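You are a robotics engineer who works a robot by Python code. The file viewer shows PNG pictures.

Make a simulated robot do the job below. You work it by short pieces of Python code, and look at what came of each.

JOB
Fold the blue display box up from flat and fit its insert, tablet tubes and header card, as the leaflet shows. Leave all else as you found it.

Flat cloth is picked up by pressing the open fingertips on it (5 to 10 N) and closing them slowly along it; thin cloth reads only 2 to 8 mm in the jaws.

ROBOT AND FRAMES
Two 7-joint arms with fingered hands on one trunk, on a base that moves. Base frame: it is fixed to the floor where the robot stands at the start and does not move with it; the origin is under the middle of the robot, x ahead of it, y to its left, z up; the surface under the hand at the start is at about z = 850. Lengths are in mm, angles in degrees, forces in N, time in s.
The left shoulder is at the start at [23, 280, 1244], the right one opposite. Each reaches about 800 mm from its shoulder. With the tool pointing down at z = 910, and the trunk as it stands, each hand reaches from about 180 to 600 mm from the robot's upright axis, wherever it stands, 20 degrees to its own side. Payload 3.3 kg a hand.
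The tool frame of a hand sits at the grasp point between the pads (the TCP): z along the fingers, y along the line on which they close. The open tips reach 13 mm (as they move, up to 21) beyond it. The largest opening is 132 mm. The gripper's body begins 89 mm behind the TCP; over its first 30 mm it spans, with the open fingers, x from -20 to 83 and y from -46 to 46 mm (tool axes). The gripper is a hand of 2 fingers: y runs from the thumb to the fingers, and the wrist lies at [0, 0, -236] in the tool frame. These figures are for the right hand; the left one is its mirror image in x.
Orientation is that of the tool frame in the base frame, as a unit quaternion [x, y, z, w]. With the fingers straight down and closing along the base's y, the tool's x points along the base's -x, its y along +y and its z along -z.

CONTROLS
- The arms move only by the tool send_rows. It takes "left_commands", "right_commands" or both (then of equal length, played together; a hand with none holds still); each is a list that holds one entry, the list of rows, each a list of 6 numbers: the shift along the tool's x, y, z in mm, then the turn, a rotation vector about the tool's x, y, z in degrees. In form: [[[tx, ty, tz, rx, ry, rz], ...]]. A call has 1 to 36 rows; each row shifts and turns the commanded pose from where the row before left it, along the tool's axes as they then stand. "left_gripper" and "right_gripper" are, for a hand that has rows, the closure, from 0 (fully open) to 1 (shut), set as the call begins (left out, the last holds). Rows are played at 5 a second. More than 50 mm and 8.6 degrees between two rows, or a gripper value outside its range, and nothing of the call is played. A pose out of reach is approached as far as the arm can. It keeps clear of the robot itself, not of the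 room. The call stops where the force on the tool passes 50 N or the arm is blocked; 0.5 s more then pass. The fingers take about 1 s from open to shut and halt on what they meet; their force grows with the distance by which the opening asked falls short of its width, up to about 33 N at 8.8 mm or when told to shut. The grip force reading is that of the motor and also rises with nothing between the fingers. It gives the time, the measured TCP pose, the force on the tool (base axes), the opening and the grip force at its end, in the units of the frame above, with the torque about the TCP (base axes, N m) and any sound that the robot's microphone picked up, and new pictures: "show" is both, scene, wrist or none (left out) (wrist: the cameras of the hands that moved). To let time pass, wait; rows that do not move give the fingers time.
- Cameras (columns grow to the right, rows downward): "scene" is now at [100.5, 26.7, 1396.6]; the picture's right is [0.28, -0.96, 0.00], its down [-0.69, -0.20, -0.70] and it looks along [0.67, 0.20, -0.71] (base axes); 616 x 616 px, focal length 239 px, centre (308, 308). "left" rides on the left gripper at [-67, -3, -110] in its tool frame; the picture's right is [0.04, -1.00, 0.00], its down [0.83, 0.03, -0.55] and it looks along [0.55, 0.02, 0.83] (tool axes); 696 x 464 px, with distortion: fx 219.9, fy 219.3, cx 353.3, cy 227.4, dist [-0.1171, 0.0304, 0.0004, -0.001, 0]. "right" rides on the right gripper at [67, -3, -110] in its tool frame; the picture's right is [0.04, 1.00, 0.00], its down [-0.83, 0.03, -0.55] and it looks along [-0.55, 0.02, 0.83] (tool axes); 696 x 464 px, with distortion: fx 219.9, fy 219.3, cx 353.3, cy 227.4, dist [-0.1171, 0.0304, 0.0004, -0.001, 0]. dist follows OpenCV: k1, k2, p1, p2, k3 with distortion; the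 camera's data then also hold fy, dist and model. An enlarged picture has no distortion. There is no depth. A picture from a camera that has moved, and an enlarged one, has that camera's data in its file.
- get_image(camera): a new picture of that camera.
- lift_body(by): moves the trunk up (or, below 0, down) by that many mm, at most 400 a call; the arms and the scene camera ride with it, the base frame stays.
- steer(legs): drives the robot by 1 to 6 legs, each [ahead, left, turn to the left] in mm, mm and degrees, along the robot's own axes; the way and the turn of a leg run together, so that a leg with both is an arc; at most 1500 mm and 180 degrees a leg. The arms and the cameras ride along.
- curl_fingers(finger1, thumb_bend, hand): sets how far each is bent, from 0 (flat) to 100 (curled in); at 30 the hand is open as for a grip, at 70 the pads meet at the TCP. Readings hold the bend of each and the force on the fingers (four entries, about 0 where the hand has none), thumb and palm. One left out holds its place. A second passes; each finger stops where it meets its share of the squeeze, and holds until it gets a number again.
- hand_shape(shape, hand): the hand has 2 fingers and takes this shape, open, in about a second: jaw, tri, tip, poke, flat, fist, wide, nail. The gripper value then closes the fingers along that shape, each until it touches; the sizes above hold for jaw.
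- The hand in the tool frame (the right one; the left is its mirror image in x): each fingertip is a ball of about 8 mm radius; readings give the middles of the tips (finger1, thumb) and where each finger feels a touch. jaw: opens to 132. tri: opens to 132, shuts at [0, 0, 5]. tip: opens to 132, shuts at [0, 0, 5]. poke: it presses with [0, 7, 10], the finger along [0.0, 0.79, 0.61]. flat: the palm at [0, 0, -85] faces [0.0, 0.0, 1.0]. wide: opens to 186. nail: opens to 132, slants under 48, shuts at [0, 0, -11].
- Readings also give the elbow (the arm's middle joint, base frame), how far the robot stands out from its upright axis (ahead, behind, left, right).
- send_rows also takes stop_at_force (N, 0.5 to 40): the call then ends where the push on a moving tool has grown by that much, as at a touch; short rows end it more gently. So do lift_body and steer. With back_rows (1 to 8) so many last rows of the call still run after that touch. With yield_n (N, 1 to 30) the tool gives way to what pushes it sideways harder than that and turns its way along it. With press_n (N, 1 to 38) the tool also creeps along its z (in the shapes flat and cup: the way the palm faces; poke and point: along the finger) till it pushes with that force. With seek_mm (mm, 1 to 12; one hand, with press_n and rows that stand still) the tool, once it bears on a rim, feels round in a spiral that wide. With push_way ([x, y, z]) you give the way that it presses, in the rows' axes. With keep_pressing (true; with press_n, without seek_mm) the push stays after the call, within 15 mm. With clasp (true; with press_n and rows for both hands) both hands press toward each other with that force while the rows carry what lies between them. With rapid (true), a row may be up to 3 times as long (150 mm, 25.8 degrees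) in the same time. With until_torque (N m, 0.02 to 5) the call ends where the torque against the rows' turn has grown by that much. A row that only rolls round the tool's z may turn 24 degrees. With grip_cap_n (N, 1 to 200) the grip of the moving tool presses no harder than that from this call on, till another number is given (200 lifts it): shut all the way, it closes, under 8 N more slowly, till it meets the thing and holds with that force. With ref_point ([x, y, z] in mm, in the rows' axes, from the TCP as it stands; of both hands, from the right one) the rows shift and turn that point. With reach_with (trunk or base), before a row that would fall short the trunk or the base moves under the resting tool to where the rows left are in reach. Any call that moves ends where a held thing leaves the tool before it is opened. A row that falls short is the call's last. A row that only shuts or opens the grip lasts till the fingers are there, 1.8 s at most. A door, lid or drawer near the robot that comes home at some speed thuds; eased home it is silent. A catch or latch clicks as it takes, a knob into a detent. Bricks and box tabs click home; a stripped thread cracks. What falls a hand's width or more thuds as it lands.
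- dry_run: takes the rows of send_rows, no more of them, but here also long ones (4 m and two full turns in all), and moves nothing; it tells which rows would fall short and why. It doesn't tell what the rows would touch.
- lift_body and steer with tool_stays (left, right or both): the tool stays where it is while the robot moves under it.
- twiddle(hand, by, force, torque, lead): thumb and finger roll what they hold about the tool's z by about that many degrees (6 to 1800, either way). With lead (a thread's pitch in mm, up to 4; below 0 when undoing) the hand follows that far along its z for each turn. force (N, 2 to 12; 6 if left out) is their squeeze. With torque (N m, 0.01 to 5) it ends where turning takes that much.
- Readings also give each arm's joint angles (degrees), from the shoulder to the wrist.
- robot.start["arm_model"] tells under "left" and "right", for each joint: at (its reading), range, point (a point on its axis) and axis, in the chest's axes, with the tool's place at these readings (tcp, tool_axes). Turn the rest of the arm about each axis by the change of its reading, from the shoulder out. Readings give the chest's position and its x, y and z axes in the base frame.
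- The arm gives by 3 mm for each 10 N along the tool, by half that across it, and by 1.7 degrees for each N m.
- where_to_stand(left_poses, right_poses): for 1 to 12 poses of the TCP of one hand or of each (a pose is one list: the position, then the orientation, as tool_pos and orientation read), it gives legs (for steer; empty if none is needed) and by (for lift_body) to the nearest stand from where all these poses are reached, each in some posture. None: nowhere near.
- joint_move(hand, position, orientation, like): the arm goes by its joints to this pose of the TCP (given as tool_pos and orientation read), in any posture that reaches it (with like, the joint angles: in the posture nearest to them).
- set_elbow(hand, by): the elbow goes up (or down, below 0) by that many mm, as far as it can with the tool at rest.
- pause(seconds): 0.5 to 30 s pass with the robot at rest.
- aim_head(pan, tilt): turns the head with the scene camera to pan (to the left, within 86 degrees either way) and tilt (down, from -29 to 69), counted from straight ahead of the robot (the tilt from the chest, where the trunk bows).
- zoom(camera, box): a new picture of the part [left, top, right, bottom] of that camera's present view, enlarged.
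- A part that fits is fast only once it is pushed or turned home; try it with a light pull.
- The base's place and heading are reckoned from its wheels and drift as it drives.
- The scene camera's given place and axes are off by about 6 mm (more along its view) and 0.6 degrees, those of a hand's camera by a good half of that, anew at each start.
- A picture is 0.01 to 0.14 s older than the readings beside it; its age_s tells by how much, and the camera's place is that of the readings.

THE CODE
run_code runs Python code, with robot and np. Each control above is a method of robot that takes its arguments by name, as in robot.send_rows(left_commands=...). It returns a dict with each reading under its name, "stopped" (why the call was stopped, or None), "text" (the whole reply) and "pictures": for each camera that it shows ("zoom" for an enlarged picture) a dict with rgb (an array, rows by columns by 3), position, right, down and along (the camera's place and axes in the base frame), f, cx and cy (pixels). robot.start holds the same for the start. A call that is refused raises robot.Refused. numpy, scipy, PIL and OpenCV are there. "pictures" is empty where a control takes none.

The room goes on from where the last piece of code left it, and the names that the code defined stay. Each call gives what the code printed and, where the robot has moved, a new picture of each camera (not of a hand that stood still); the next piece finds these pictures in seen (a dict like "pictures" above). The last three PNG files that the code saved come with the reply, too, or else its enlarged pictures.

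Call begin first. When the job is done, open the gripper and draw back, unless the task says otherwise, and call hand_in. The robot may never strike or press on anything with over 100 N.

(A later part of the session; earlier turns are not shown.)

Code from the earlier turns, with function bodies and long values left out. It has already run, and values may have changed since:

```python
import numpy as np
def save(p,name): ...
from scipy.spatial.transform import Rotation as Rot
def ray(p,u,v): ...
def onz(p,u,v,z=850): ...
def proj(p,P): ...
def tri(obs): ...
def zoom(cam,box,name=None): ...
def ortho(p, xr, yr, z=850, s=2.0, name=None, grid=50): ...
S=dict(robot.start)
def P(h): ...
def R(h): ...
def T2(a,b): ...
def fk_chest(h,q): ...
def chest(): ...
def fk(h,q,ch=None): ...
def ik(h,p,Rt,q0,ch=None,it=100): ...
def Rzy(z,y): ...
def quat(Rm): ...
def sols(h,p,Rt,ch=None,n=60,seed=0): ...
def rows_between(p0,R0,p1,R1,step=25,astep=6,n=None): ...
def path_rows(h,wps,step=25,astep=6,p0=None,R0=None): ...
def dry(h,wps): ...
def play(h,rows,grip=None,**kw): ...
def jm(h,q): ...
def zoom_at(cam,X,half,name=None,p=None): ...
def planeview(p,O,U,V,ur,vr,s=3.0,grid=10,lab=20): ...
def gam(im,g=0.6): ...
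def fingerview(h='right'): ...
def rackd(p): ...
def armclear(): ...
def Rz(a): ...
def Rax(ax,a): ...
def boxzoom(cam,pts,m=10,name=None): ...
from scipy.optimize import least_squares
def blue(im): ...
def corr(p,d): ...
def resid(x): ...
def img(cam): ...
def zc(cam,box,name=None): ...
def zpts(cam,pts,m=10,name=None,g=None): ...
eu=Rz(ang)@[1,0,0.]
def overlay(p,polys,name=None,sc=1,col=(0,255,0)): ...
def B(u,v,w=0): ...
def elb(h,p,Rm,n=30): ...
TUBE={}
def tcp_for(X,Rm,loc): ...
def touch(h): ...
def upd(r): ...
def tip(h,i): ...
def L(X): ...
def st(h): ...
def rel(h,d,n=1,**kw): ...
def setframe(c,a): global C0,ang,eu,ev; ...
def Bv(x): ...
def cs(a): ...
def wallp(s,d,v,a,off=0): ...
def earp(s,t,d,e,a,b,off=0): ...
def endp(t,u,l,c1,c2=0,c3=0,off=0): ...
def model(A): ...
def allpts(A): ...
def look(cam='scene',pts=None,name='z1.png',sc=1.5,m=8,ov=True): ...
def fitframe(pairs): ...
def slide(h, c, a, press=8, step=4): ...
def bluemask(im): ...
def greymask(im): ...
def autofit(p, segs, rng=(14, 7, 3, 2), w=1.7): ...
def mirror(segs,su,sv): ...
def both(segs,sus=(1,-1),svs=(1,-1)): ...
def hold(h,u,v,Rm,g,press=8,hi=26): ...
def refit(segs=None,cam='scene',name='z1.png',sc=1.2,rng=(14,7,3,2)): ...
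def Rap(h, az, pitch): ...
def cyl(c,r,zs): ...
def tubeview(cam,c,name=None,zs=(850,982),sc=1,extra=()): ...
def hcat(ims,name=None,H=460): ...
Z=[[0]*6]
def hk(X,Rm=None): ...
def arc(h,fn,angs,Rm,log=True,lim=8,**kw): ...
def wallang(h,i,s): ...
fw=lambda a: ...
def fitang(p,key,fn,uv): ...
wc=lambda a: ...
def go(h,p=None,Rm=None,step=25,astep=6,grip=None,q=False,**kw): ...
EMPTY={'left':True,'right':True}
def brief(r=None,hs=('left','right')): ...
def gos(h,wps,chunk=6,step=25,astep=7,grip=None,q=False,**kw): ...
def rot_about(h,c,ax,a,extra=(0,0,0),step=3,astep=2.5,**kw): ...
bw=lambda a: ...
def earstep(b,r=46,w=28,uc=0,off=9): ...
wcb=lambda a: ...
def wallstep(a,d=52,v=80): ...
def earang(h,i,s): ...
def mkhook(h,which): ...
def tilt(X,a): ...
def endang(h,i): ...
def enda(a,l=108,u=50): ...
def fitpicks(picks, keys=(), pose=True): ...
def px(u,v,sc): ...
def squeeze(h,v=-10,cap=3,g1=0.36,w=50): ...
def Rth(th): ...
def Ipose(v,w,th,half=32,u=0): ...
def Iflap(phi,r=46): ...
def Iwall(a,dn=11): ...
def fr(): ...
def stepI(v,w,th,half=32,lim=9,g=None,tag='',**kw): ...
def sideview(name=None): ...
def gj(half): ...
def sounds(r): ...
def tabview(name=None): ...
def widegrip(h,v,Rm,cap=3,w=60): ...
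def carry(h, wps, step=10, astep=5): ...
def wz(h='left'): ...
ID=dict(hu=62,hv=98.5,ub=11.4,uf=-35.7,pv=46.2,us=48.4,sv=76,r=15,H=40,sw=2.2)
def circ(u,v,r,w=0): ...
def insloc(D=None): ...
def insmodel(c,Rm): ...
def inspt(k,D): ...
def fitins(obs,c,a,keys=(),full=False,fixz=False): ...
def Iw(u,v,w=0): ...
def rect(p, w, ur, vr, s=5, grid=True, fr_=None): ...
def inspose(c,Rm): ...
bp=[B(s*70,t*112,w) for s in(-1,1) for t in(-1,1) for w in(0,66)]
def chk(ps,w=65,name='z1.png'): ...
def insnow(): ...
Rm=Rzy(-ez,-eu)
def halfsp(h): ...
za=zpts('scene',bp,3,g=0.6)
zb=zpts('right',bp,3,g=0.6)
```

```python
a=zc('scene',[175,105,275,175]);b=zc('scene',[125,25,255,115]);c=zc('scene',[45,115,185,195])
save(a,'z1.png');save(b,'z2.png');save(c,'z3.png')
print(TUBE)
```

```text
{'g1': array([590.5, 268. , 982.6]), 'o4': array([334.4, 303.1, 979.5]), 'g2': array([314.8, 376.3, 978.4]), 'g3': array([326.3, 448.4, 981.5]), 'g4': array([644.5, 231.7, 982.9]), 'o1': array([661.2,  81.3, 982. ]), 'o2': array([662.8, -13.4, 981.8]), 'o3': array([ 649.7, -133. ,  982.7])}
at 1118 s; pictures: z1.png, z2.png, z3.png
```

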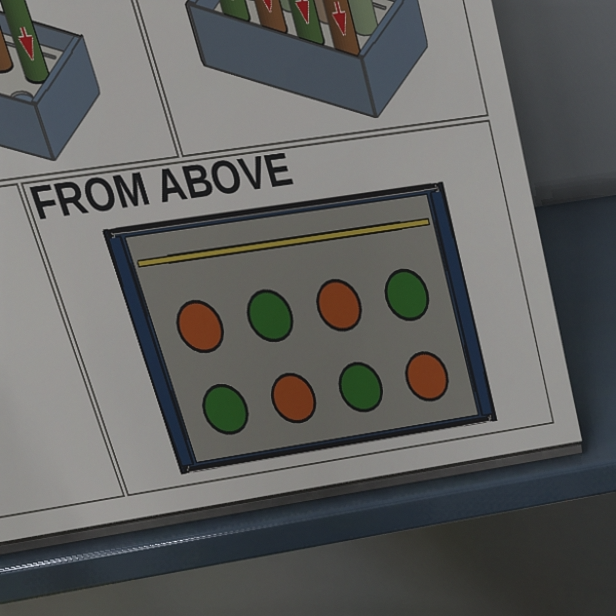

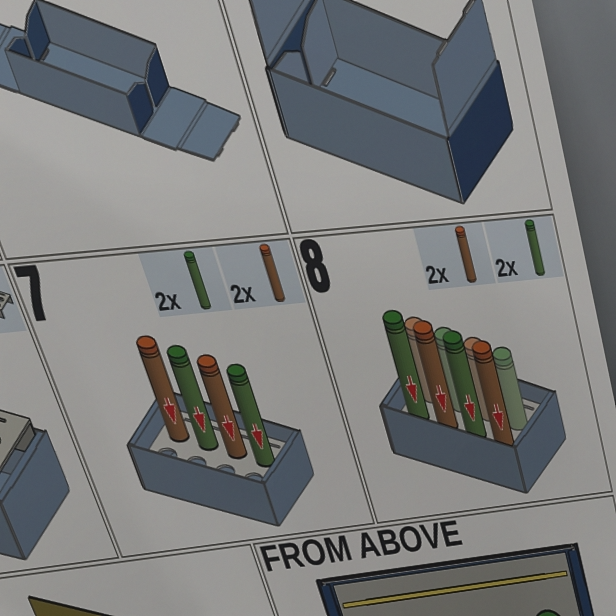

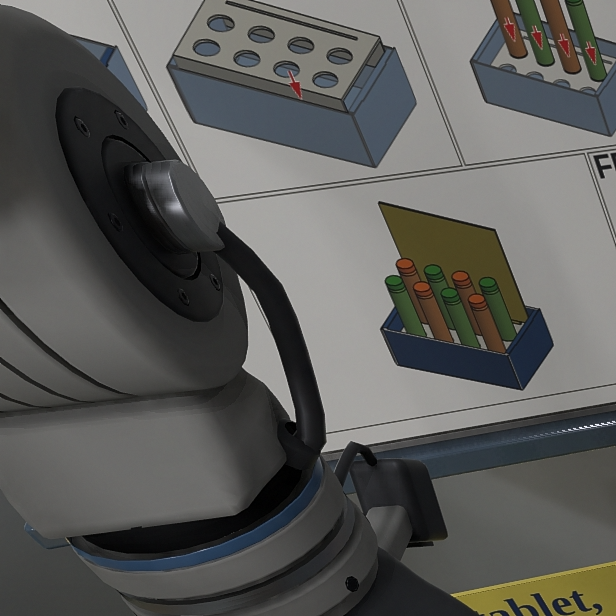

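```python
from scipy.ndimage import map_coordinates,gaussian_filter1d
def samp(p,X):
    uv=proj(p,X.reshape(-1,3));H,W=p['rgb'].shape[:2]
    ok=(uv[:,0]>1)&(uv[:,0]<W-2)&(uv[:,1]>1)&(uv[:,1]<H-2)
    c=np.stack([map_coordinates(p['rgb'][...,k].astype(float),[uv[:,1],uv[:,0]],order=1,mode='nearest') for k in range(3)],-1)
    return c.reshape(X.shape),ok.reshape(X.shape[:-1])
def chroma(c,col):
    s=c.sum(-1)+30
    return ((c[...,0]-c[...,2])/s if col=='o' else (2*c[...,1]-c[...,2]-c[...,0]*1.0)/s)
TR=13.0
def tubefit(ps,b,t,col,ss=np.arange(4,100,3.),rng=(6,3,2),fitr=False,upright=False,verbose=True):
    b=np.array(b,float);t=np.array(t,float);r=TR
    for R_ in rng:
        a=(t-b)/np.linalg.norm(t-b);Ln=np.linalg.norm(t-b);rows=[];ys=[];pts=[];cams=[]
        ds=np.arange(-R_-1,R_+1.01,0.1)
        for ip,p in enumerate(ps):
            o=np.array(p['position'])
            for s in ss:
                X=b+a*s;w=X-o;w-=a*(w@a);d=np.linalg.norm(w);w/=d;n0=np.cross(a,w)
                for sg in(-1,1):
                    n=-(r/d)*w+sg*np.sqrt(1-(r/d)**2)*n0
                    Q=X+n*(r+ds[:,None]);c,ok=samp(p,Q)
                    if not ok.all():continue
                    ch=chroma(c,col);g=-gaussian_filter1d(ch,3,order=1);g[:10]=0;g[-10:]=0;i=g.argmax()
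                    if ch[max(i-10,0)]-ch[min(i+10,len(ds)-1)]<0.07 or ch[max(i-10,0)]<0.08:continue
                    # place the edge where the plain colour difference is half way
                    ci,co=c[max(i-9,0)],c[min(i+9,len(ds)-1)];f=(c-co)@(ci-co)/((ci-co)@(ci-co));j0=max(i-9,0);e=ds[j0]+0.1*np.clip(f[j0:i+10],0,1).sum()-0.05
                    k=s/Ln;rows.append([n[0]*(1-k),n[1]*(1-k),n[0]*k,n[1]*k,1]);ys.append(e);pts.append(X+n*(r+e));cams.append(ip)
        M=np.array(rows);y=np.array(ys)
        def f(x): return np.r_[M@x-y,0.02*x[:4],(0 if fitr else 20)*x[4],(20 if upright else 0.0)*((t-b)[:2]+x[2:4]-x[:2])]
        x=least_squares(f,np.zeros(5),loss='cauchy',f_scale=0.4).x
        b[:2]+=x[:2];t[:2]+=x[2:4];r+=x[4];res=M@x-y
    if verbose:print('tube b',b,'t',t,'r %.2f'%r,'n',np.bincount(cams),'inl %.2f'%(abs(res)<0.6).mean())
    return b,t,r
def tubemodel(b,t,p=None,r=None):
    r=r or TR;a=(t-b)/np.linalg.norm(t-b);e1=np.cross(a,[0,1,0]);e1/=np.linalg.norm(e1);e2=np.cross(a,e1)
    out=[[c+r*(np.cos(q)*e1+np.sin(q)*e2) for q in np.linspace(0,2*np.pi,25)] for c in(b,t)]
    return out
def insfit(ps,c,a,rng=(4,2,1.5),fitz=False,verbose=True,skip=()):
    c=np.array(c,float)
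    for R_ in rng:
        Rm=Rz(a);rows=[];ys=[];cams=[];ds=np.arange(-R_-1,R_+1.01,0.1)
        for ip,p in enumerate(ps):
            o=np.array(p['position'])
            for k in('b1','b2','b3','b4','f1','f2','f3','f4'):
                if k in skip:continue
                hc=Rm@np.array(inspt(k,ID))
                for q in np.linspace(0,2*np.pi,24,endpoint=False):
                    n=np.array([np.cos(q),np.sin(q),0]);X=c+hc+n*14.3;v=X-o
                    if v@n>0: X=X-[0,0,3.0]
                    cc,ok=samp(p,X+n*ds[:,None])
                    if not ok.all():continue
                    lu=cc[:,0];g=gaussian_filter1d(lu,3,order=1);g[:10]=0;g[-10:]=0;i=g.argmax();ci,co=cc[i-9],cc[i+9]
                    if not(ci[2]>ci[0]*1.3+3 and co[0]>ci[0]+15 and np.ptp(co)<0.25*co.max()+4):continue
                    f=(lu-co[0])/(ci[0]-co[0]);e=ds[i-9]+0.1*np.clip(f[i-9:i+10],0,1).sum()-0.05
                    rel=X-c;rows.append([n[0],n[1],(np.cross([0,0,1],rel)@n)*np.pi/180,-(v@n)/v[2],1]);ys.append(e);cams.append(ip)
        M=np.array(rows);y=np.array(ys)
        x=least_squares(lambda x:np.r_[M@x-y,0.01*x,(0 if fitz else 50)*x[3]],np.zeros(5),loss='soft_l1',f_scale=0.3).x
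        c+=[x[0],x[1],x[3]];a+=x[2];res=M@x-y
    if verbose:print('ins',c,'a %.2f'%a,'dr %.2f'%x[4],'n',np.bincount(cams),'inl %.2f'%(abs(res)<0.5).mean())
    return c,a
zl=zpts('left',bp,3,g=0.6)
for ps in([za],[zb],[zl]): insfit(ps,B(0,0,40.7),0)
insfit([za,zb,zl],B(0,0,40.7),0,fitz=True)
for k in('o4','g2','g3'):
    c=TUBE[k];pl=np.vstack(cyl(c,14,(850,982)));ps=[zpts(cam,pl,10,g=0.7) for cam in('scene','left')]
    b,t,r=tubefit(ps,np.r_[c[:2],850],np.r_[c[:2],982],k[0],fitr=True,upright=True)
    if k=='o4':hcat([overlay(p,tubemodel(b,t,r=r)) for p in ps],'z1.png',H=600)
```

```text
ins [443.8 139.4 891.7] a 0.46 dr -0.07 n [172] inl 0.93
ins [443.7 142.  891.7] a 0.51 dr -0.15 n [160] inl 0.64
ins [440.8 136.5 891.7] a 0.45 dr -0.15 n [183] inl 0.73
ins [441.9 139.2 895.2] a 0.49 dr -0.20 n [172 148 181] inl 0.68
tube b [332.9 302.5 850. ] t [332.9 302.5 982. ] r 13.53 n [56 63] inl 0.96
tube b [313.6 375.1 850. ] t [313.6 375.1 982. ] r 13.48 n [54 55] inl 0.93
tube b [327.  451.1 850. ] t [327.  451.1 982. ] r 13.60 n [56 14] inl 0.91
at 1118 s; pictures: z1.png
```

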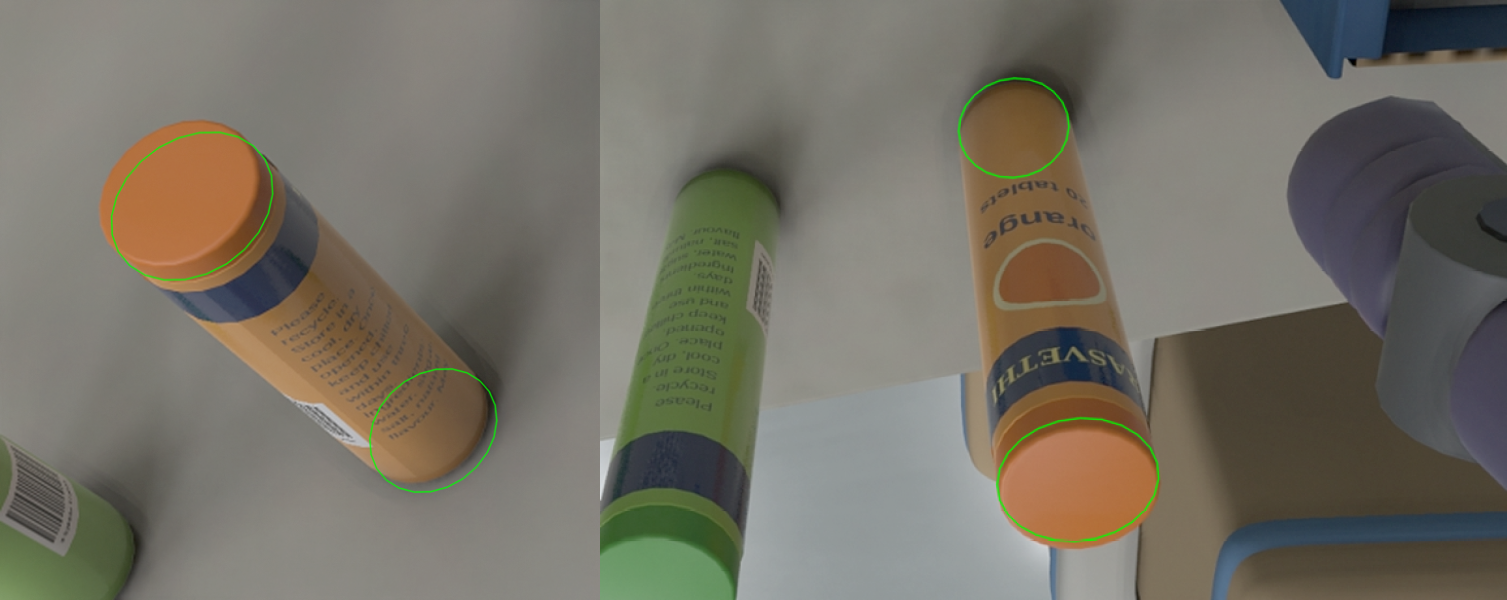

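```python
TR=13.5;TOP=984.
Ic,Ia=insfit([za,zb],np.r_[442,139.3,894],0.5);IR=Rz(Ia)
def hole(k): return Ic+Rz(Ia)@np.array(inspt(k,ID))
def gpose(h,xy,ztip,az,pitch):
    Rg=Rap(h,az,pitch);return (np.r_[xy[0],xy[1],ztip]-5*Rg[:,2],Rg)
D_=14
zr=zpts('right',np.vstack(cyl(TUBE['g1'],14,(850,982))),10,g=0.7)
print(S['left_tool_pos'],S['right_tool_pos'])
def plan(h,key,azp,hk,azh,pitch):
    c=TUBE[key];H=hole(hk)
    return [gpose(h,c,TOP+35,azp,pitch),gpose(h,c,TOP-D_,azp,pitch),gpose(h,c,TOP-D_+80,azp,pitch),gpose(h,H,TOP-D_+80,azh,pitch),gpose(h,H,TOP-D_+3,azh,pitch)]
dry('left',plan('left','g1',-30,'b4',-50,25))
dry('left',plan('left','g2',-45,'b2',-45,12))
dry('left',plan('left','o4',-45,'b1',-45,12))
```

```text
ins [443.1 139.7 894. ] a 0.55 dr -0.16 n [170 172] inl 0.54
[425.4, 332.4, 1051.4] [431.1, 21.1, 1000.3]
every row is in reach
left fingertips at the last pose, as now bent (base frame): [[421.0, 40.0, 972.0], [492.0, 100.0, 972.0]]
left hand would fall short: row 3, 4, 5, 6 (row 3: joint 4 at its end (1 is at the shoulder); short by 27.0 mm and 30.0 degrees; another posture of the arm reaches the last pose; with reach_with the robot looks for a place from which the rows are in reach)
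left fingertips at the last pose, as now bent (base frame): [[422.0, 129.0, 973.0], [488.0, 195.0, 973.0]]
every row is in reach
left fingertips at the last pose, as now bent (base frame): [[422.0, 175.0, 973.0], [487.0, 241.0, 973.0]]
at 1118 s; pictures: scene, 1262_zoom.png
```

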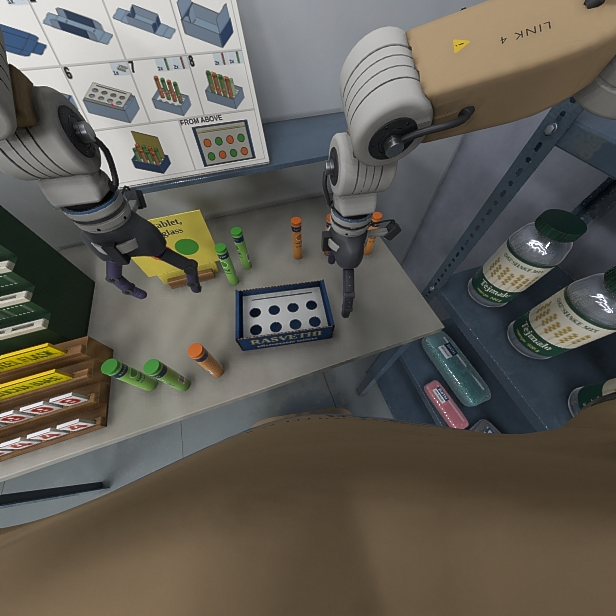

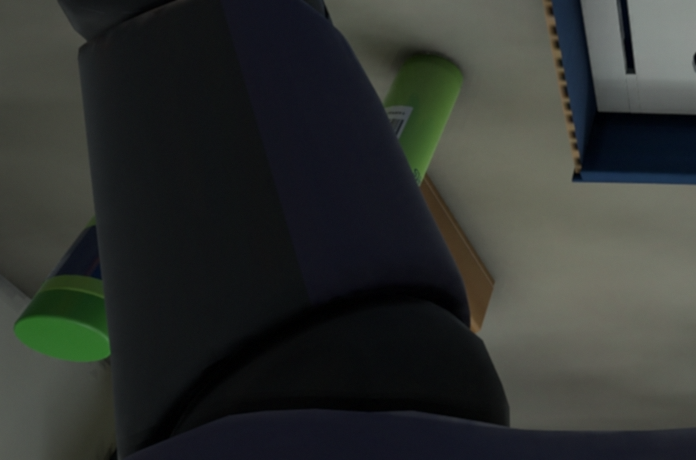

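```python
def park_right(g=0.1):
    zz=np.r_[-0.08,-0.2,-1];zz/=np.linalg.norm(zz)
    gos('right',[(np.r_[360,3,1236.]+236*zz,Rzy(zz,-eu))],grip=g,chunk=2,step=15,q=True);print('rack',armclear())
park_right()
gos('left',[(np.r_[450,310,1060],Rap('left',-90,0)),(np.r_[500,300,1050],Rap('left',-30,25))],grip=0.62,astep=8,q=True)
gos('left',[gpose('left',TUBE['g1'],TOP+30,-30,25)])
def topfit(ps,t,col,fitz=False):
    # far arc of the cap's top against the background
    t=np.array(t,float);out=[]
    for p in ps:
        o=np.array(p['position']);v=(t-o)*[1,1,0];v/=np.linalg.norm(v);es=[];ds=np.arange(-7,7.01,0.1)
        for q in(-30,-15,0,15,30):
            n=Rz(q)@v;c,ok=samp(p,t+n*(TR+ds[:,None]));ch=chroma(c,col);g=-gaussian_filter1d(ch,3,order=1);g[:5]=0;g[-5:]=0;es.append(ds[g.argmax()])
        out.append((round(float(np.median(es)),1),round(float(np.linalg.norm((t-o)[:2])/(o[2]-t[2])),2)))
    return out
def seetube(key,cams,name='z1.png'):
    c=TUBE[key];pl=np.vstack(cyl(c,14,(850,TOP)));ps=[zpts(cam,pl,12,g=0.7) for cam in cams]
    b,t,r=tubefit(ps,np.r_[c[:2],850],np.r_[c[:2],TOP],key[0],upright=True)
    print('top edge',topfit(ps,t,key[0]))
    hcat([overlay(p,tubemodel(b,t,r=r)) for p in ps],name,H=500);return t
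t=seetube('g1',('scene','left'))
```

```text
rack 103.47000000000001
left t 1128.8 p [ 590.6  269.1 1017.8] z [0.36, -0.21, -0.91] y [-0.5, -0.86, 0.0] F [-0.7, -0.5, 0.0] w 50.0 gf 0.1
   elbow [355.1, 491.2, 1329.0] rack 104 q [110.9, 20.5, -110.7, 87.4, -57.3, 4.0, 39.6]
tube b [591.1 269.9 850. ] t [591.1 269.9 984. ] r 13.66 n [60 64] inl 0.92
top edge [(-0.5, 1.15), (0.4, 0.98)]
at 1129 s; pictures: scene, right, left, z1.png
```

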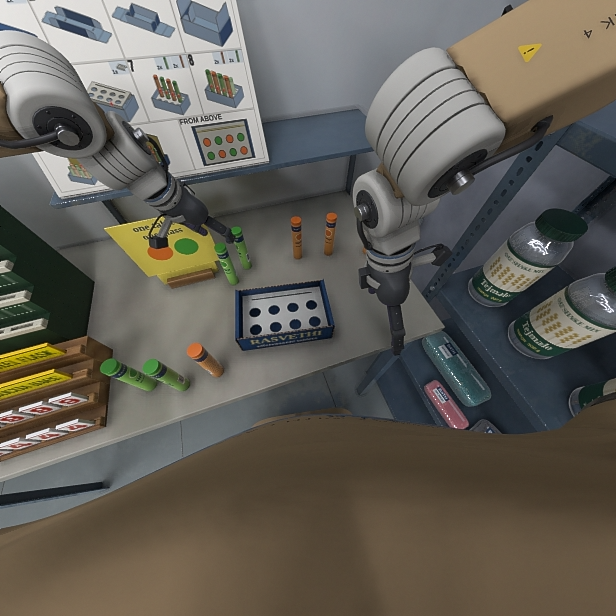

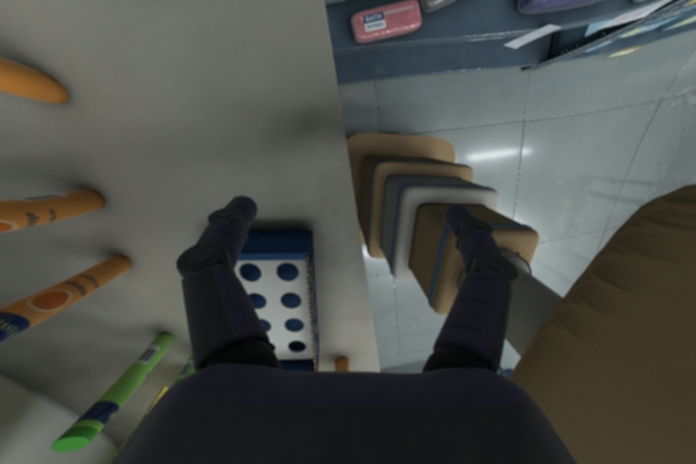

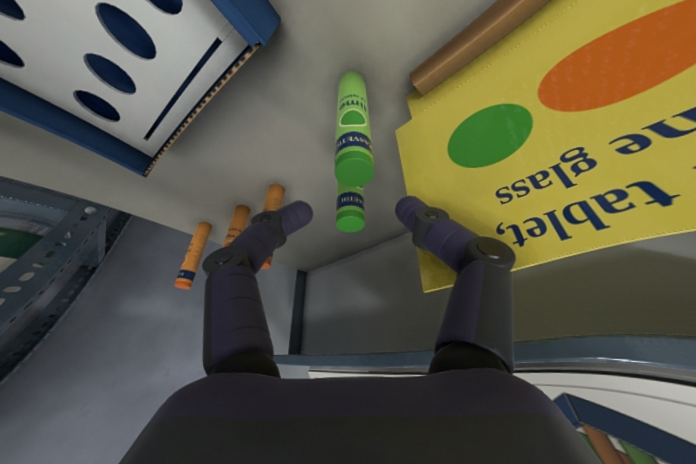

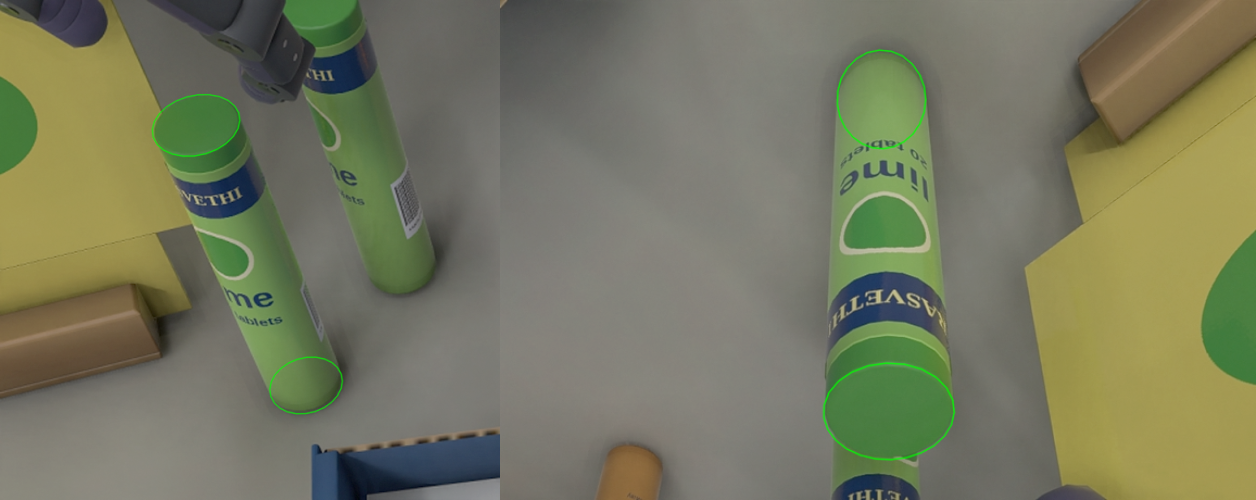

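```python
D_=15;TL=134.
def grab(h,xy,az,pitch,lift=25):
    go(h,*gpose(h,xy,TOP-D_,az,pitch),step=8,q=True)
    m=(tip(h,0)+tip(h,1))/2;e=np.r_[xy[:2],TOP-D_]-m
    if np.linalg.norm(e[:2])>1.5: go(h,P(h)+e,step=8,q=True);m=(tip(h,0)+tip(h,1))/2;e=np.r_[xy[:2],TOP-D_]-m
    print('tip err',e)
    play(h,Z*4,0.73,grip_cap_n=12);r=play(h,Z*6,1.0,grip_cap_n=12);print('width',S[h+'_grip_width'],'gf',S[h+'_finger_force'],touch(h))
    EMPTY[h]=False
    r=go(h,P(h)+[0,0,lift],step=6,q=True);sounds(r);print('width',S[h+'_grip_width'],'gf',S[h+'_finger_force'],S[h+'_force'])
    m=(tip(h,0)+tip(h,1))/2
    TH[h]=(R(h).T@(m+[0,0,D_-TL]-P(h)),R(h).T@(m+[0,0,D_]-P(h)))
TH={}
def tubenow(h): return P(h)+R(h)@TH[h][0],P(h)+R(h)@TH[h][1]
def inhand(h,col,cams,name='z1.png',rng=(6,3,2)):
    b,t=tubenow(h);pl=np.vstack(tubemodel(b,t));ps=[zpts(cam,pl,12,g=0.7) for cam in cams]
    b2,t2,r=tubefit(ps,b,t,col,rng=rng);print('shift b',b2-b,'t',t2-t,'lean',(t2-b2)[:2])
    TH[h]=(R(h).T@(b2-P(h)),R(h).T@(t2-P(h)))
    if name:hcat([overlay(p,tubemodel(b2,t2)) for p in ps],name,H=500)
grab('left',t,-30,25)
inhand('left','g',('scene','left'))
```

```text
tip err [-0.4 -1.2  0.8]
width 21.5 gf 12.5 [[1.7, 12.6, 4.9], [0.9, -15.1, 5.4]]
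width 21.5 gf 11.6 [-0.2, 0.1, -0.9]
tube b [591.8 270.1 875.2] t [ 593.8  272.  1009.2] r 13.53 n [57 64] inl 0.93
shift b [-0.3 -1.5  0. ] t [1.7 0.4 0. ] lean [2.  1.9]
at 1136 s; pictures: scene, left, z1.png
```

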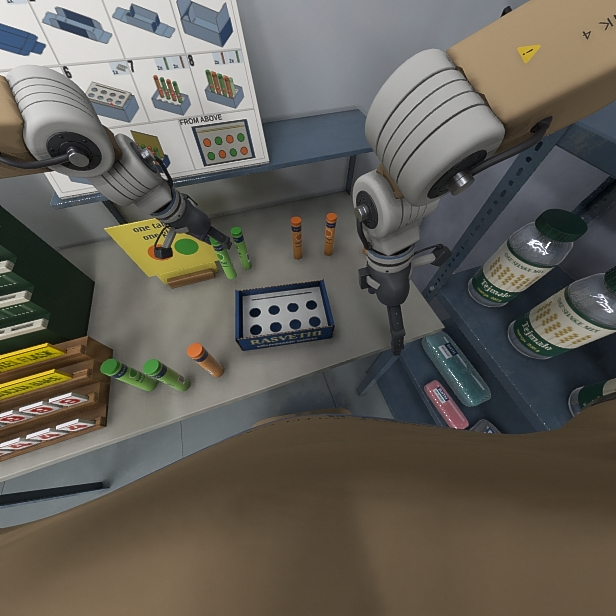

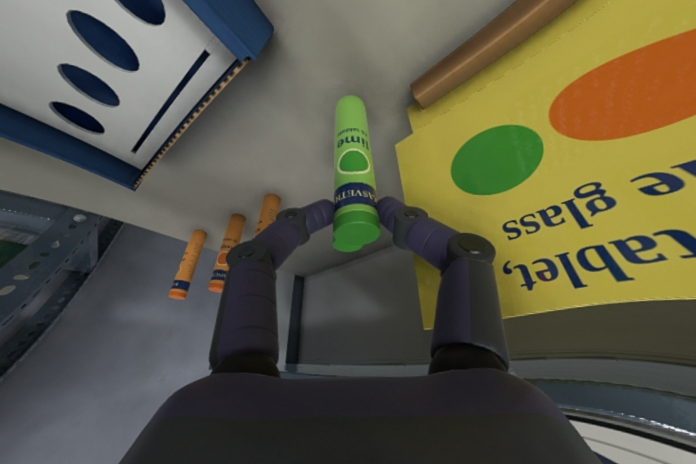

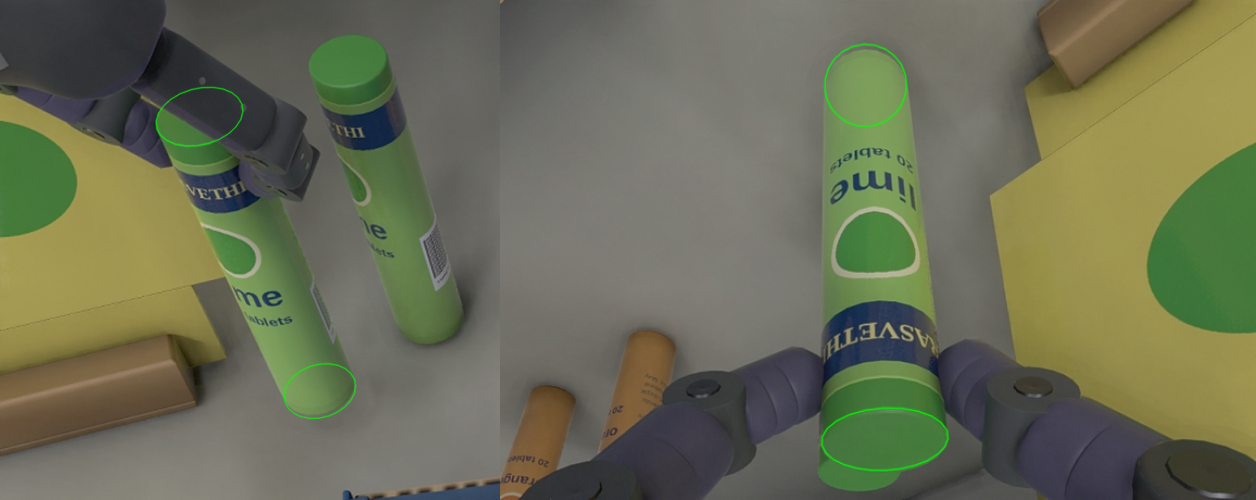

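```python
def tpose(h,bot,az=None):
    # hand pose with the held tube upright, its foot at bot
    b,t=tubenow(h);a=(t-b)/np.linalg.norm(t-b);w=np.cross(a,[0,0,1.]);Rm=Rot.from_rotvec(w).as_matrix()@R(h)
    if az is not None:
        y0=Rap(h,az,0)[:,1];y=Rm[:,1];Rm=Rz(np.degrees(np.arctan2(y[0]*y0[1]-y[1]*y0[0],y[:2]@y0[:2])))@Rm
    return (np.array(bot,float)-Rm@TH[h][0],Rm)
FILLED=[]
def relcam(p,skip=()):
    try: c,a=insfit([p],Ic,Ia,rng=(5,2,1.5),verbose=False,skip=skip)
    except Exception as e: print(p['cam'],'no insert fit');return None
    q=dict(p);Rm=Rz(Ia-a);q['position']=Ic+Rm@(np.array(p['position'])-c)
    for k in('right','down','along'):q[k]=Rm@np.array(p[k])
    return q,(c-Ic)[:2],a-Ia
def hview(h,hk,col,cams,name='z1.png',ss=np.arange(4,100,3.)):
    b,t=tubenow(h);H=hole(hk)
    pl=np.vstack([np.vstack(tubemodel(b,b+(t-b)*0.75)),[Ic+Rz(Ia)@[u,v,0] for u in(-52,28) for v in(-85,85)]])
    ps=[];offs=[]
    for cam in cams:
        p=zpts(cam,pl,6,g=0.7);r=relcam(p,skip=FILLED)
        if r: ps.append(r[0]);offs.append((cam,r[1].round(1),round(r[2],1)))
    print(offs)
    b2,t2,r=tubefit(ps,b,t,col,ss=ss);e=(b2-H)[:2];print('foot-hole',e,'height %.1f'%(b2[2]-H[2]),'lean',(t2-b2)[:2],'vs hand',(b2-b)[:2])
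    if name:
        ims=[]
        for cam,(c_,o_,a_),p0 in zip(cams,offs,ps):
            z=zpts(cam,np.vstack(cyl(H,30,(H[2],H[2]+20))),2,g=0.7)
            for k in('position',):z[k]=np.array(z[k])-np.r_[o_,0]
            ims.append(overlay(z,tubemodel(b2,t2)[:1]+cyl(H,14.3,[H[2]])))
        hcat(ims,name,H=420)
    return b2,t2,e
H=hole('b4')
gos('left',[tpose('left',np.r_[575,255,940]),tpose('left',np.r_[H[:2],940],-50)],step=15,q=True)
gos('left',[tpose('left',np.r_[H[:2],899])],step=8)
b2,t2,e=hview('left','b4','g',('scene','left','right'))
```

```text
left t 1142.5 p [ 451.1   72.  1022.7] z [0.29, -0.31, -0.91] y [-0.77, -0.64, -0.02] F [0.1, -0.1, -0.8] w 20.5 gf 11.7
   elbow [355.4, 364.7, 1346.3] rack 104 q [113.0, -4.2, -102.0, 97.5, -59.2, -1.1, 54.5]
[('scene', array([-0.6, -0.6]), np.float64(-0.1)), ('left', array([0.5, 0.1]), np.float64(-0.1)), ('right', array([1.1, 0.7]), np.float64(-0.2))]
tube b [455.1  72.  899.2] t [ 451.6   71.7 1033.2] r 13.21 n [50 61 11] inl 0.71
foot-hole [-0.   1.3] height 5.2 lean [-3.5 -0.3] vs hand [0.2 0.1]
at 1142 s; pictures: scene, left, z1.png
```

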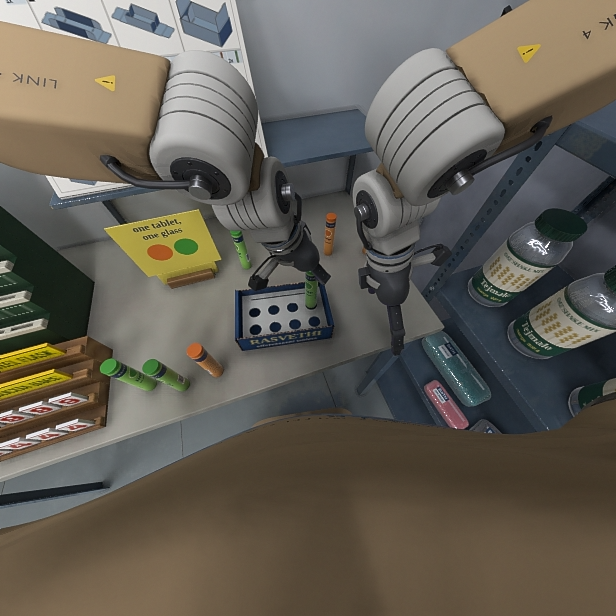

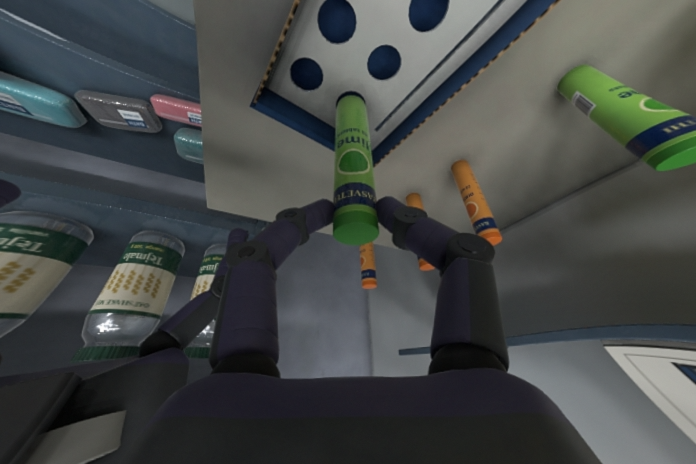

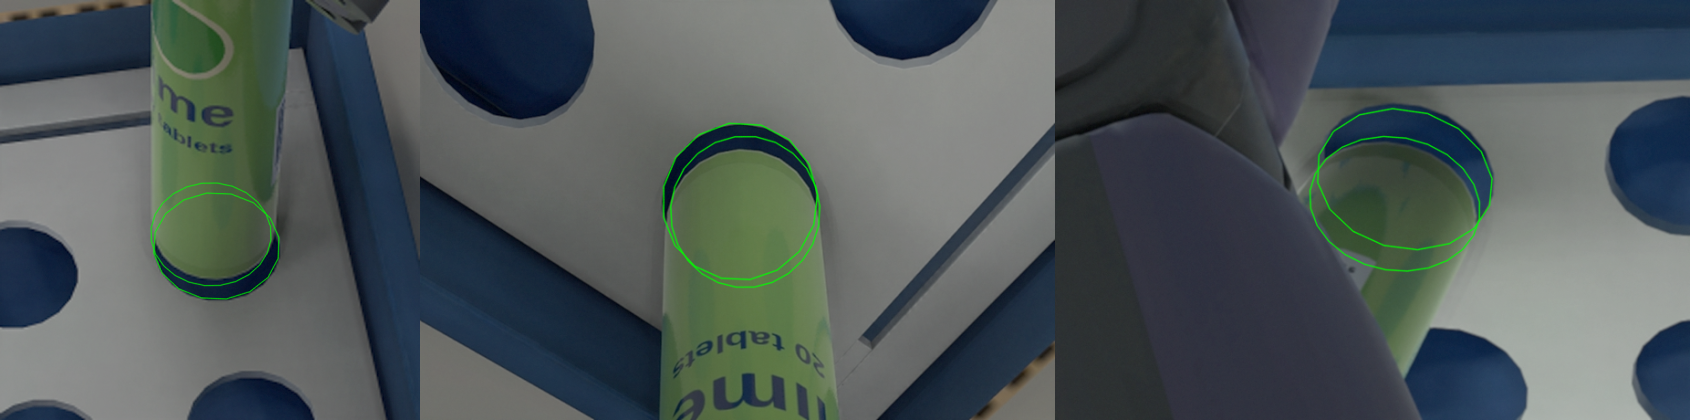

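```python
def wrows(h,d,n):
    return [list(R(h).T@np.array(d,float)/n)+[0,0,0]]*n
r=play('left',wrows('left',[-0.3,-1.0,-2],2)+wrows('left',[0,0,-12],8),stop_at_force=1.5);brief(r,['left']);print(tubenow('left')[0]-H)
b2,t2,e=hview('left','b4','g',('scene','left','right'),ss=np.arange(14,100,3.))
```

```text
left t 1144.7 p [ 452.3   71.8 1009. ] z [0.29, -0.31, -0.91] y [-0.77, -0.64, -0.02] F [0.5, 0.2, -0.7] w 20.5 gf 12.2
[ 1.   1.  -8.5]
[('scene', array([-0.6, -0.4]), np.float64(-0.1)), ('left', array([-0. , -0.1]), np.float64(-0.1)), ('right', array([1.1, 0.7]), np.float64(-0.2))]
tube b [455.5  71.  885.5] t [ 453.8   69.8 1019.5] r 13.51 n [51 54 12] inl 0.69
foot-hole [0.4 0.3] height -8.5 lean [-1.7 -1.2] vs hand [-0.5 -0.7]
at 1145 s; pictures: scene, left, z1.png
```

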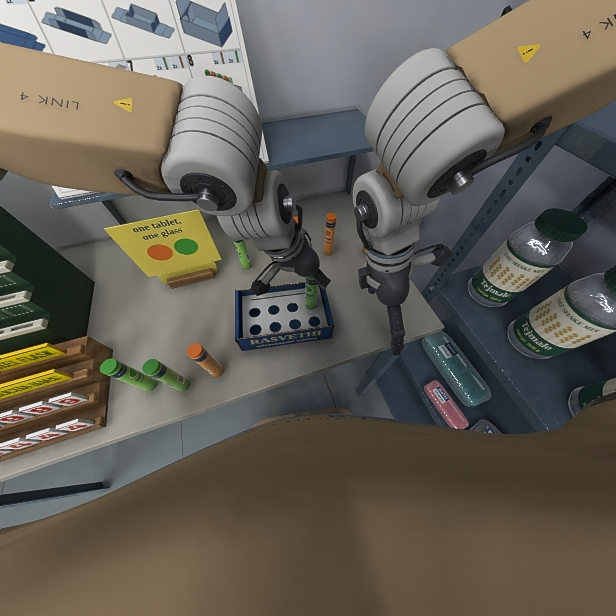

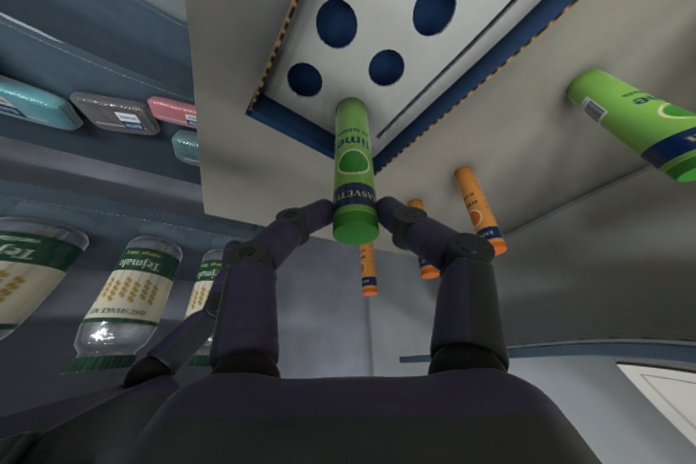

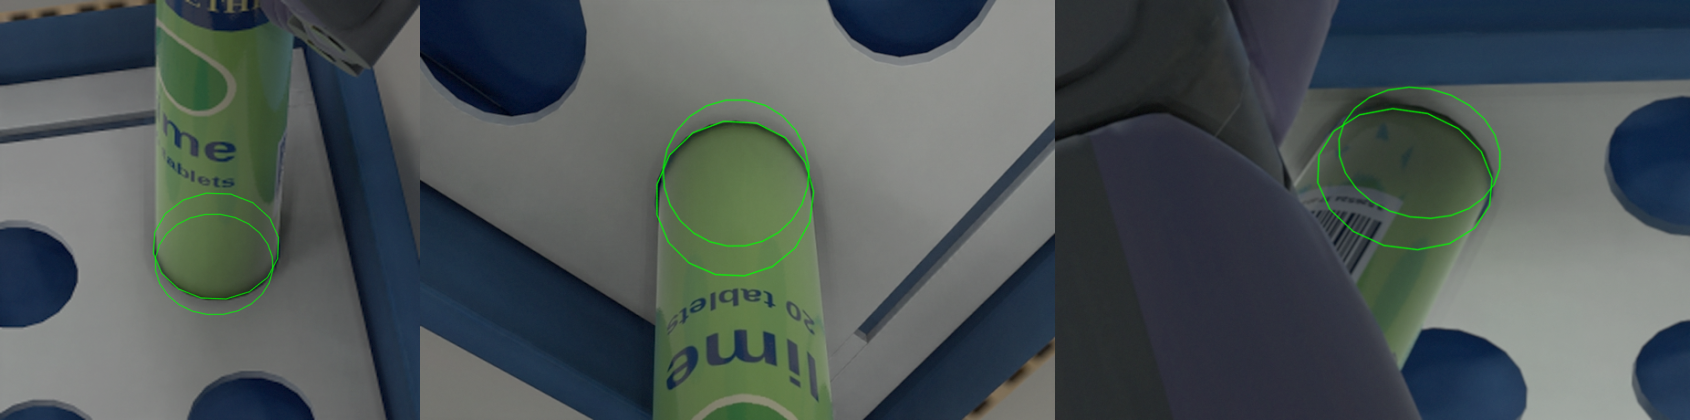

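```python
def seat(h,hk,lean=(0,0),g=0.7):
    H=hole(hk);d=tubenow(h)[0][2]-(H[2]-41)
    r=play(h,wrows(h,[-lean[0],-lean[1],-(d-5)],int(np.ceil((d-5)/3)))+wrows(h,[0,0,-10],8),stop_at_force=2);sounds(r)
    dep=tubenow(h)[0][2]-H[2];print('foot depth %.1f'%dep,'F',S[h+'_force'],'stopped' if r['stopped'] else 'no stop')
    return dep
def letgo(h,g=0.7,up=45):
    EMPTY[h]=True
    play(h,Z*2,1.0,grip_cap_n=4);r=play(h,Z*4,g,grip_cap_n=200);sounds(r)
    r=go(h,P(h)+[0,0,up],step=10,q=True);sounds(r)
dep=seat('left','b4',(t2-b2)[:2])
if dep<-36:
    letgo('left');FILLED.append('b4')
    gos('left',[(np.r_[430,230,1060],R('left'))],q=True)
z=zpts('scene',bp+[B(0,0,150)],5,g=0.7);save(z,'z1.png')
```

```text
foot depth -40.5 F [-0.5, -0.4, -1.4] stopped
at 1155 s; pictures: scene, left, z1.png
```

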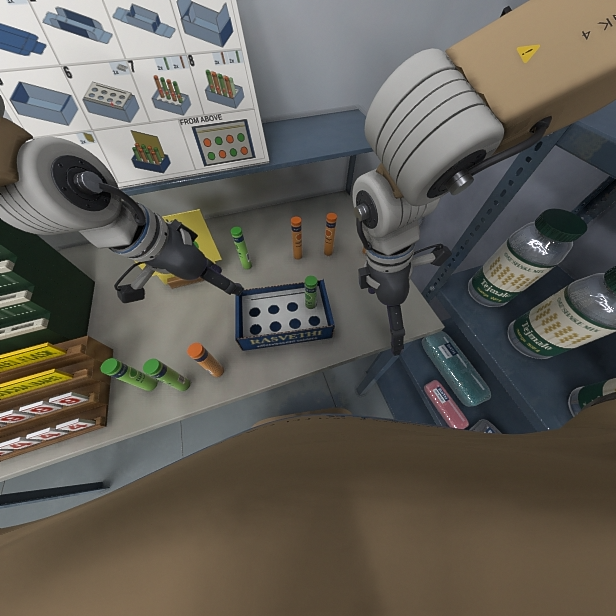

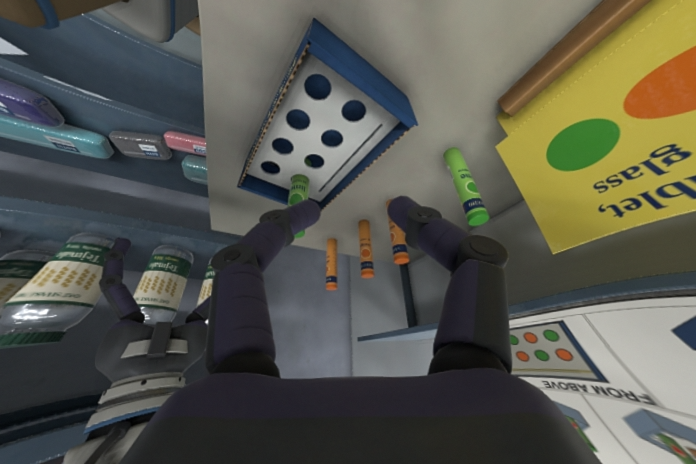

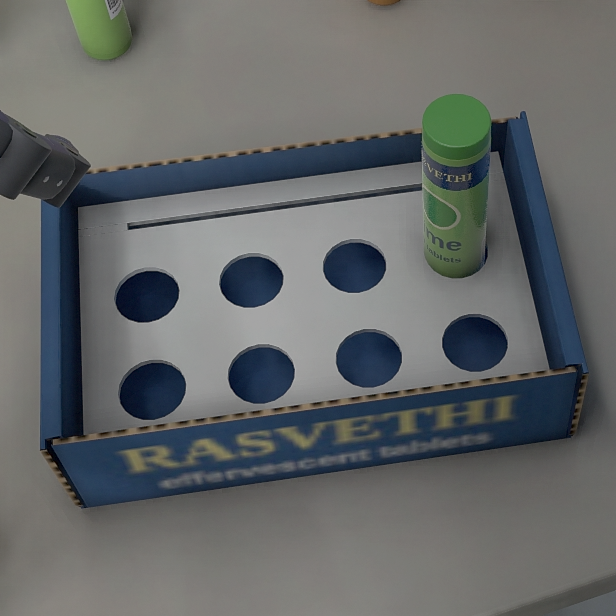

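```python
print({k:S[k] for k in S if 'base' in k or 'chest' in k or 'robot' in k})
for key,az in(('o1',22),('o2',13),('o3',3)):
    for pitch in(25,33):
        print(key,pitch);dry('right',plan('right',key,az,'b3',55,pitch))
```

```text
{'robot x, y, heading': [59.6, 133.8, 0.1], 'chest position': [69.3, 133.6, 1242.9], 'chest axes': [[0.9998, -0.0012, -0.0182], [0.0012, 1.0, -0.0004], [0.0182, 0.0004, 0.9998]]}
o1 25
every row is in reach
right fingertips at the last pose, as now bent (base frame): [[401.0, 154.0, 973.0], [511.0, 77.0, 973.0]]
o1 33
every row is in reach
right fingertips at the last pose, as now bent (base frame): [[401.0, 154.0, 972.0], [511.0, 77.0, 973.0]]
o2 25
every row is in reach
right fingertips at the last pose, as now bent (base frame): [[401.0, 154.0, 973.0], [511.0, 77.0, 973.0]]
o2 33
every row is in reach
right fingertips at the last pose, as now bent (base frame): [[401.0, 154.0, 973.0], [511.0, 77.0, 973.0]]
o3 25
every row is in reach
right fingertips at the last pose, as now bent (base frame): [[400.0, 154.0, 973.0], [511.0, 77.0, 973.0]]
o3 33
every row is in reach
right fingertips at the last pose, as now bent (base frame): [[401.0, 154.0, 973.0], [511.0, 77.0, 973.0]]
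at 1155 s; pictures: scene
```

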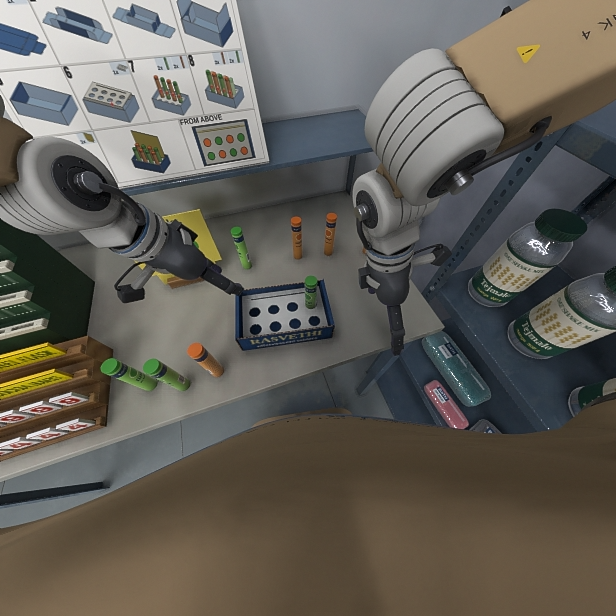

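```python
gos('left',[(np.r_[420,290,1060],Rap('left',-70,12))],grip=0.62,q=True)
gos('right',[(np.r_[400,20,1045],Rap('right',70,8)),(np.r_[540,50,1045],Rap('right',30,25))],grip=0.62,chunk=3,q=True)
gos('right',[gpose('right',TUBE['o1'],TOP+30,25,25)],chunk=3)
t=seetube('o1',('scene','right','left'))
```

```text
ELBOW NEAR RACK 80.05949999999999 [326.0, -205.3, 1397.8]
right t 1157.2 p [ 377.5   -6.  1030.6] z [-0.02, 0.01, -1.0] y [-0.98, 0.21, 0.02] F [0.0, 0.5, -0.4] w 72.4 gf 0.0
Traceback (most recent call last):
  File "code146", line 3, in <module>
    gos('right',[(np.r_[400,20,1045],Rap('right',70,8)),(np.r_[540,50,1045],Rap('right',30,25))],grip=0.62,chunk=3,q=True)
    ~~~^^^^^^^^^^^^^^^^^^^^^^^^^^^^^^^^^^^^^^^^^^^^^^^^^^^^^^^^^^^^^^^^^^^^^^^^^^^^^^^^^^^^^^^^^^^^^^^^^^^^^^^^^^^^^^^^^^^
  File "code59", line 33, in gos
    print('ELBOW NEAR RACK',armclear(),S['right_elbow']);brief(r,[h]);raise RuntimeError('rack')
                                                                      ^^^^^^^^^^^^^^^^^^^^^^^^^^
RuntimeError: rack
at 1157 s; pictures: scene, right, left
```

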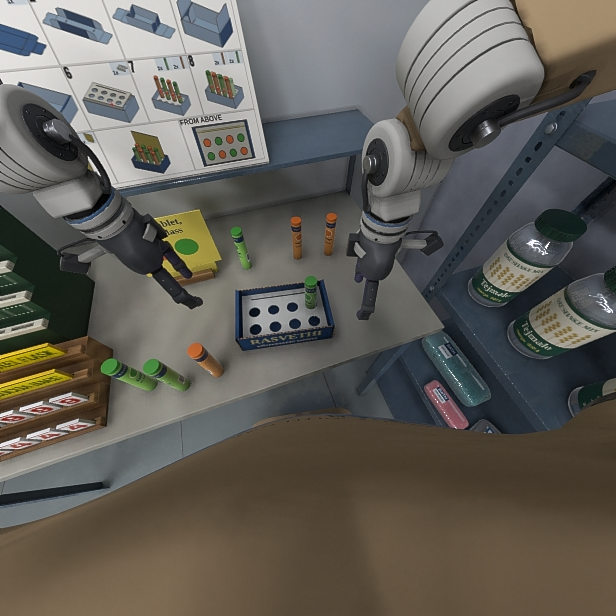

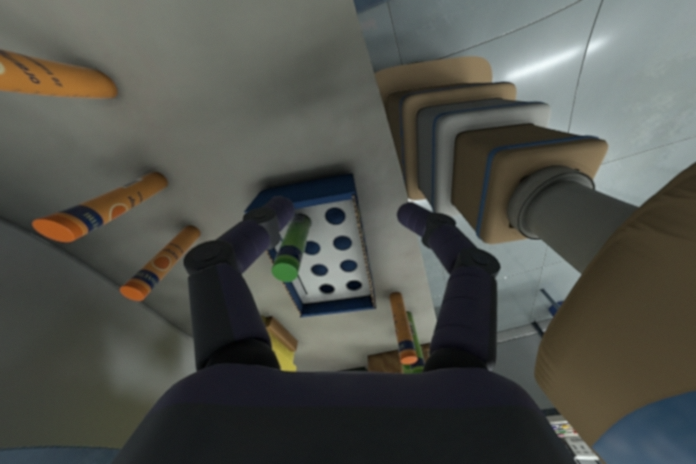

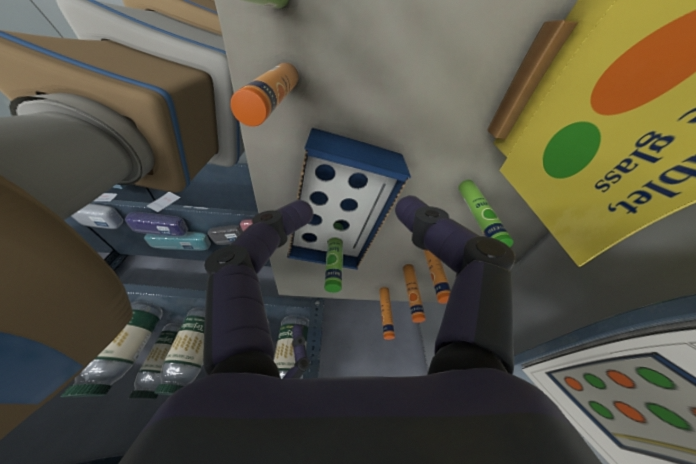

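```python
gos('right',[(np.r_[420,70,1040],Rap('right',65,3)),(np.r_[540,90,1040],Rap('right',30,22))],grip=0.62,chunk=2)
gos('right',[gpose('right',TUBE['o1'],TOP+30,25,25)],chunk=2)
t=seetube('o1',('scene','right','left'))
```

```text
right t 1162.8 p [ 540.4   89.  1038.9] z [0.32, 0.19, -0.93] y [-0.5, 0.87, 0.0] F [-0.1, 0.7, 0.2] w 48.3 gf 0.1
   elbow [356.0, -150.5, 1358.6] rack 129 q [115.7, 6.1, -108.6, 89.1, -61.2, 6.8, 56.1]
right t 1165.9 p [ 658.4   81.3 1018.6] z [0.38, 0.18, -0.91] y [-0.43, 0.9, -0.0] F [0.2, 0.0, 0.9] w 48.3 gf 0.0
   elbow [361.8, -89.6, 1313.8] rack 188 q [107.0, -6.4, -119.1, 47.1, -54.6, 18.6, 37.6]
tube b [658.6  79.3 850. ] t [658.6  79.3 984. ] r 13.44 n [63 64 46] inl 0.96
top edge [(1.6, 1.26), (2.5, 0.98), (1.5, 2.32)]
at 1166 s; pictures: scene, right
```

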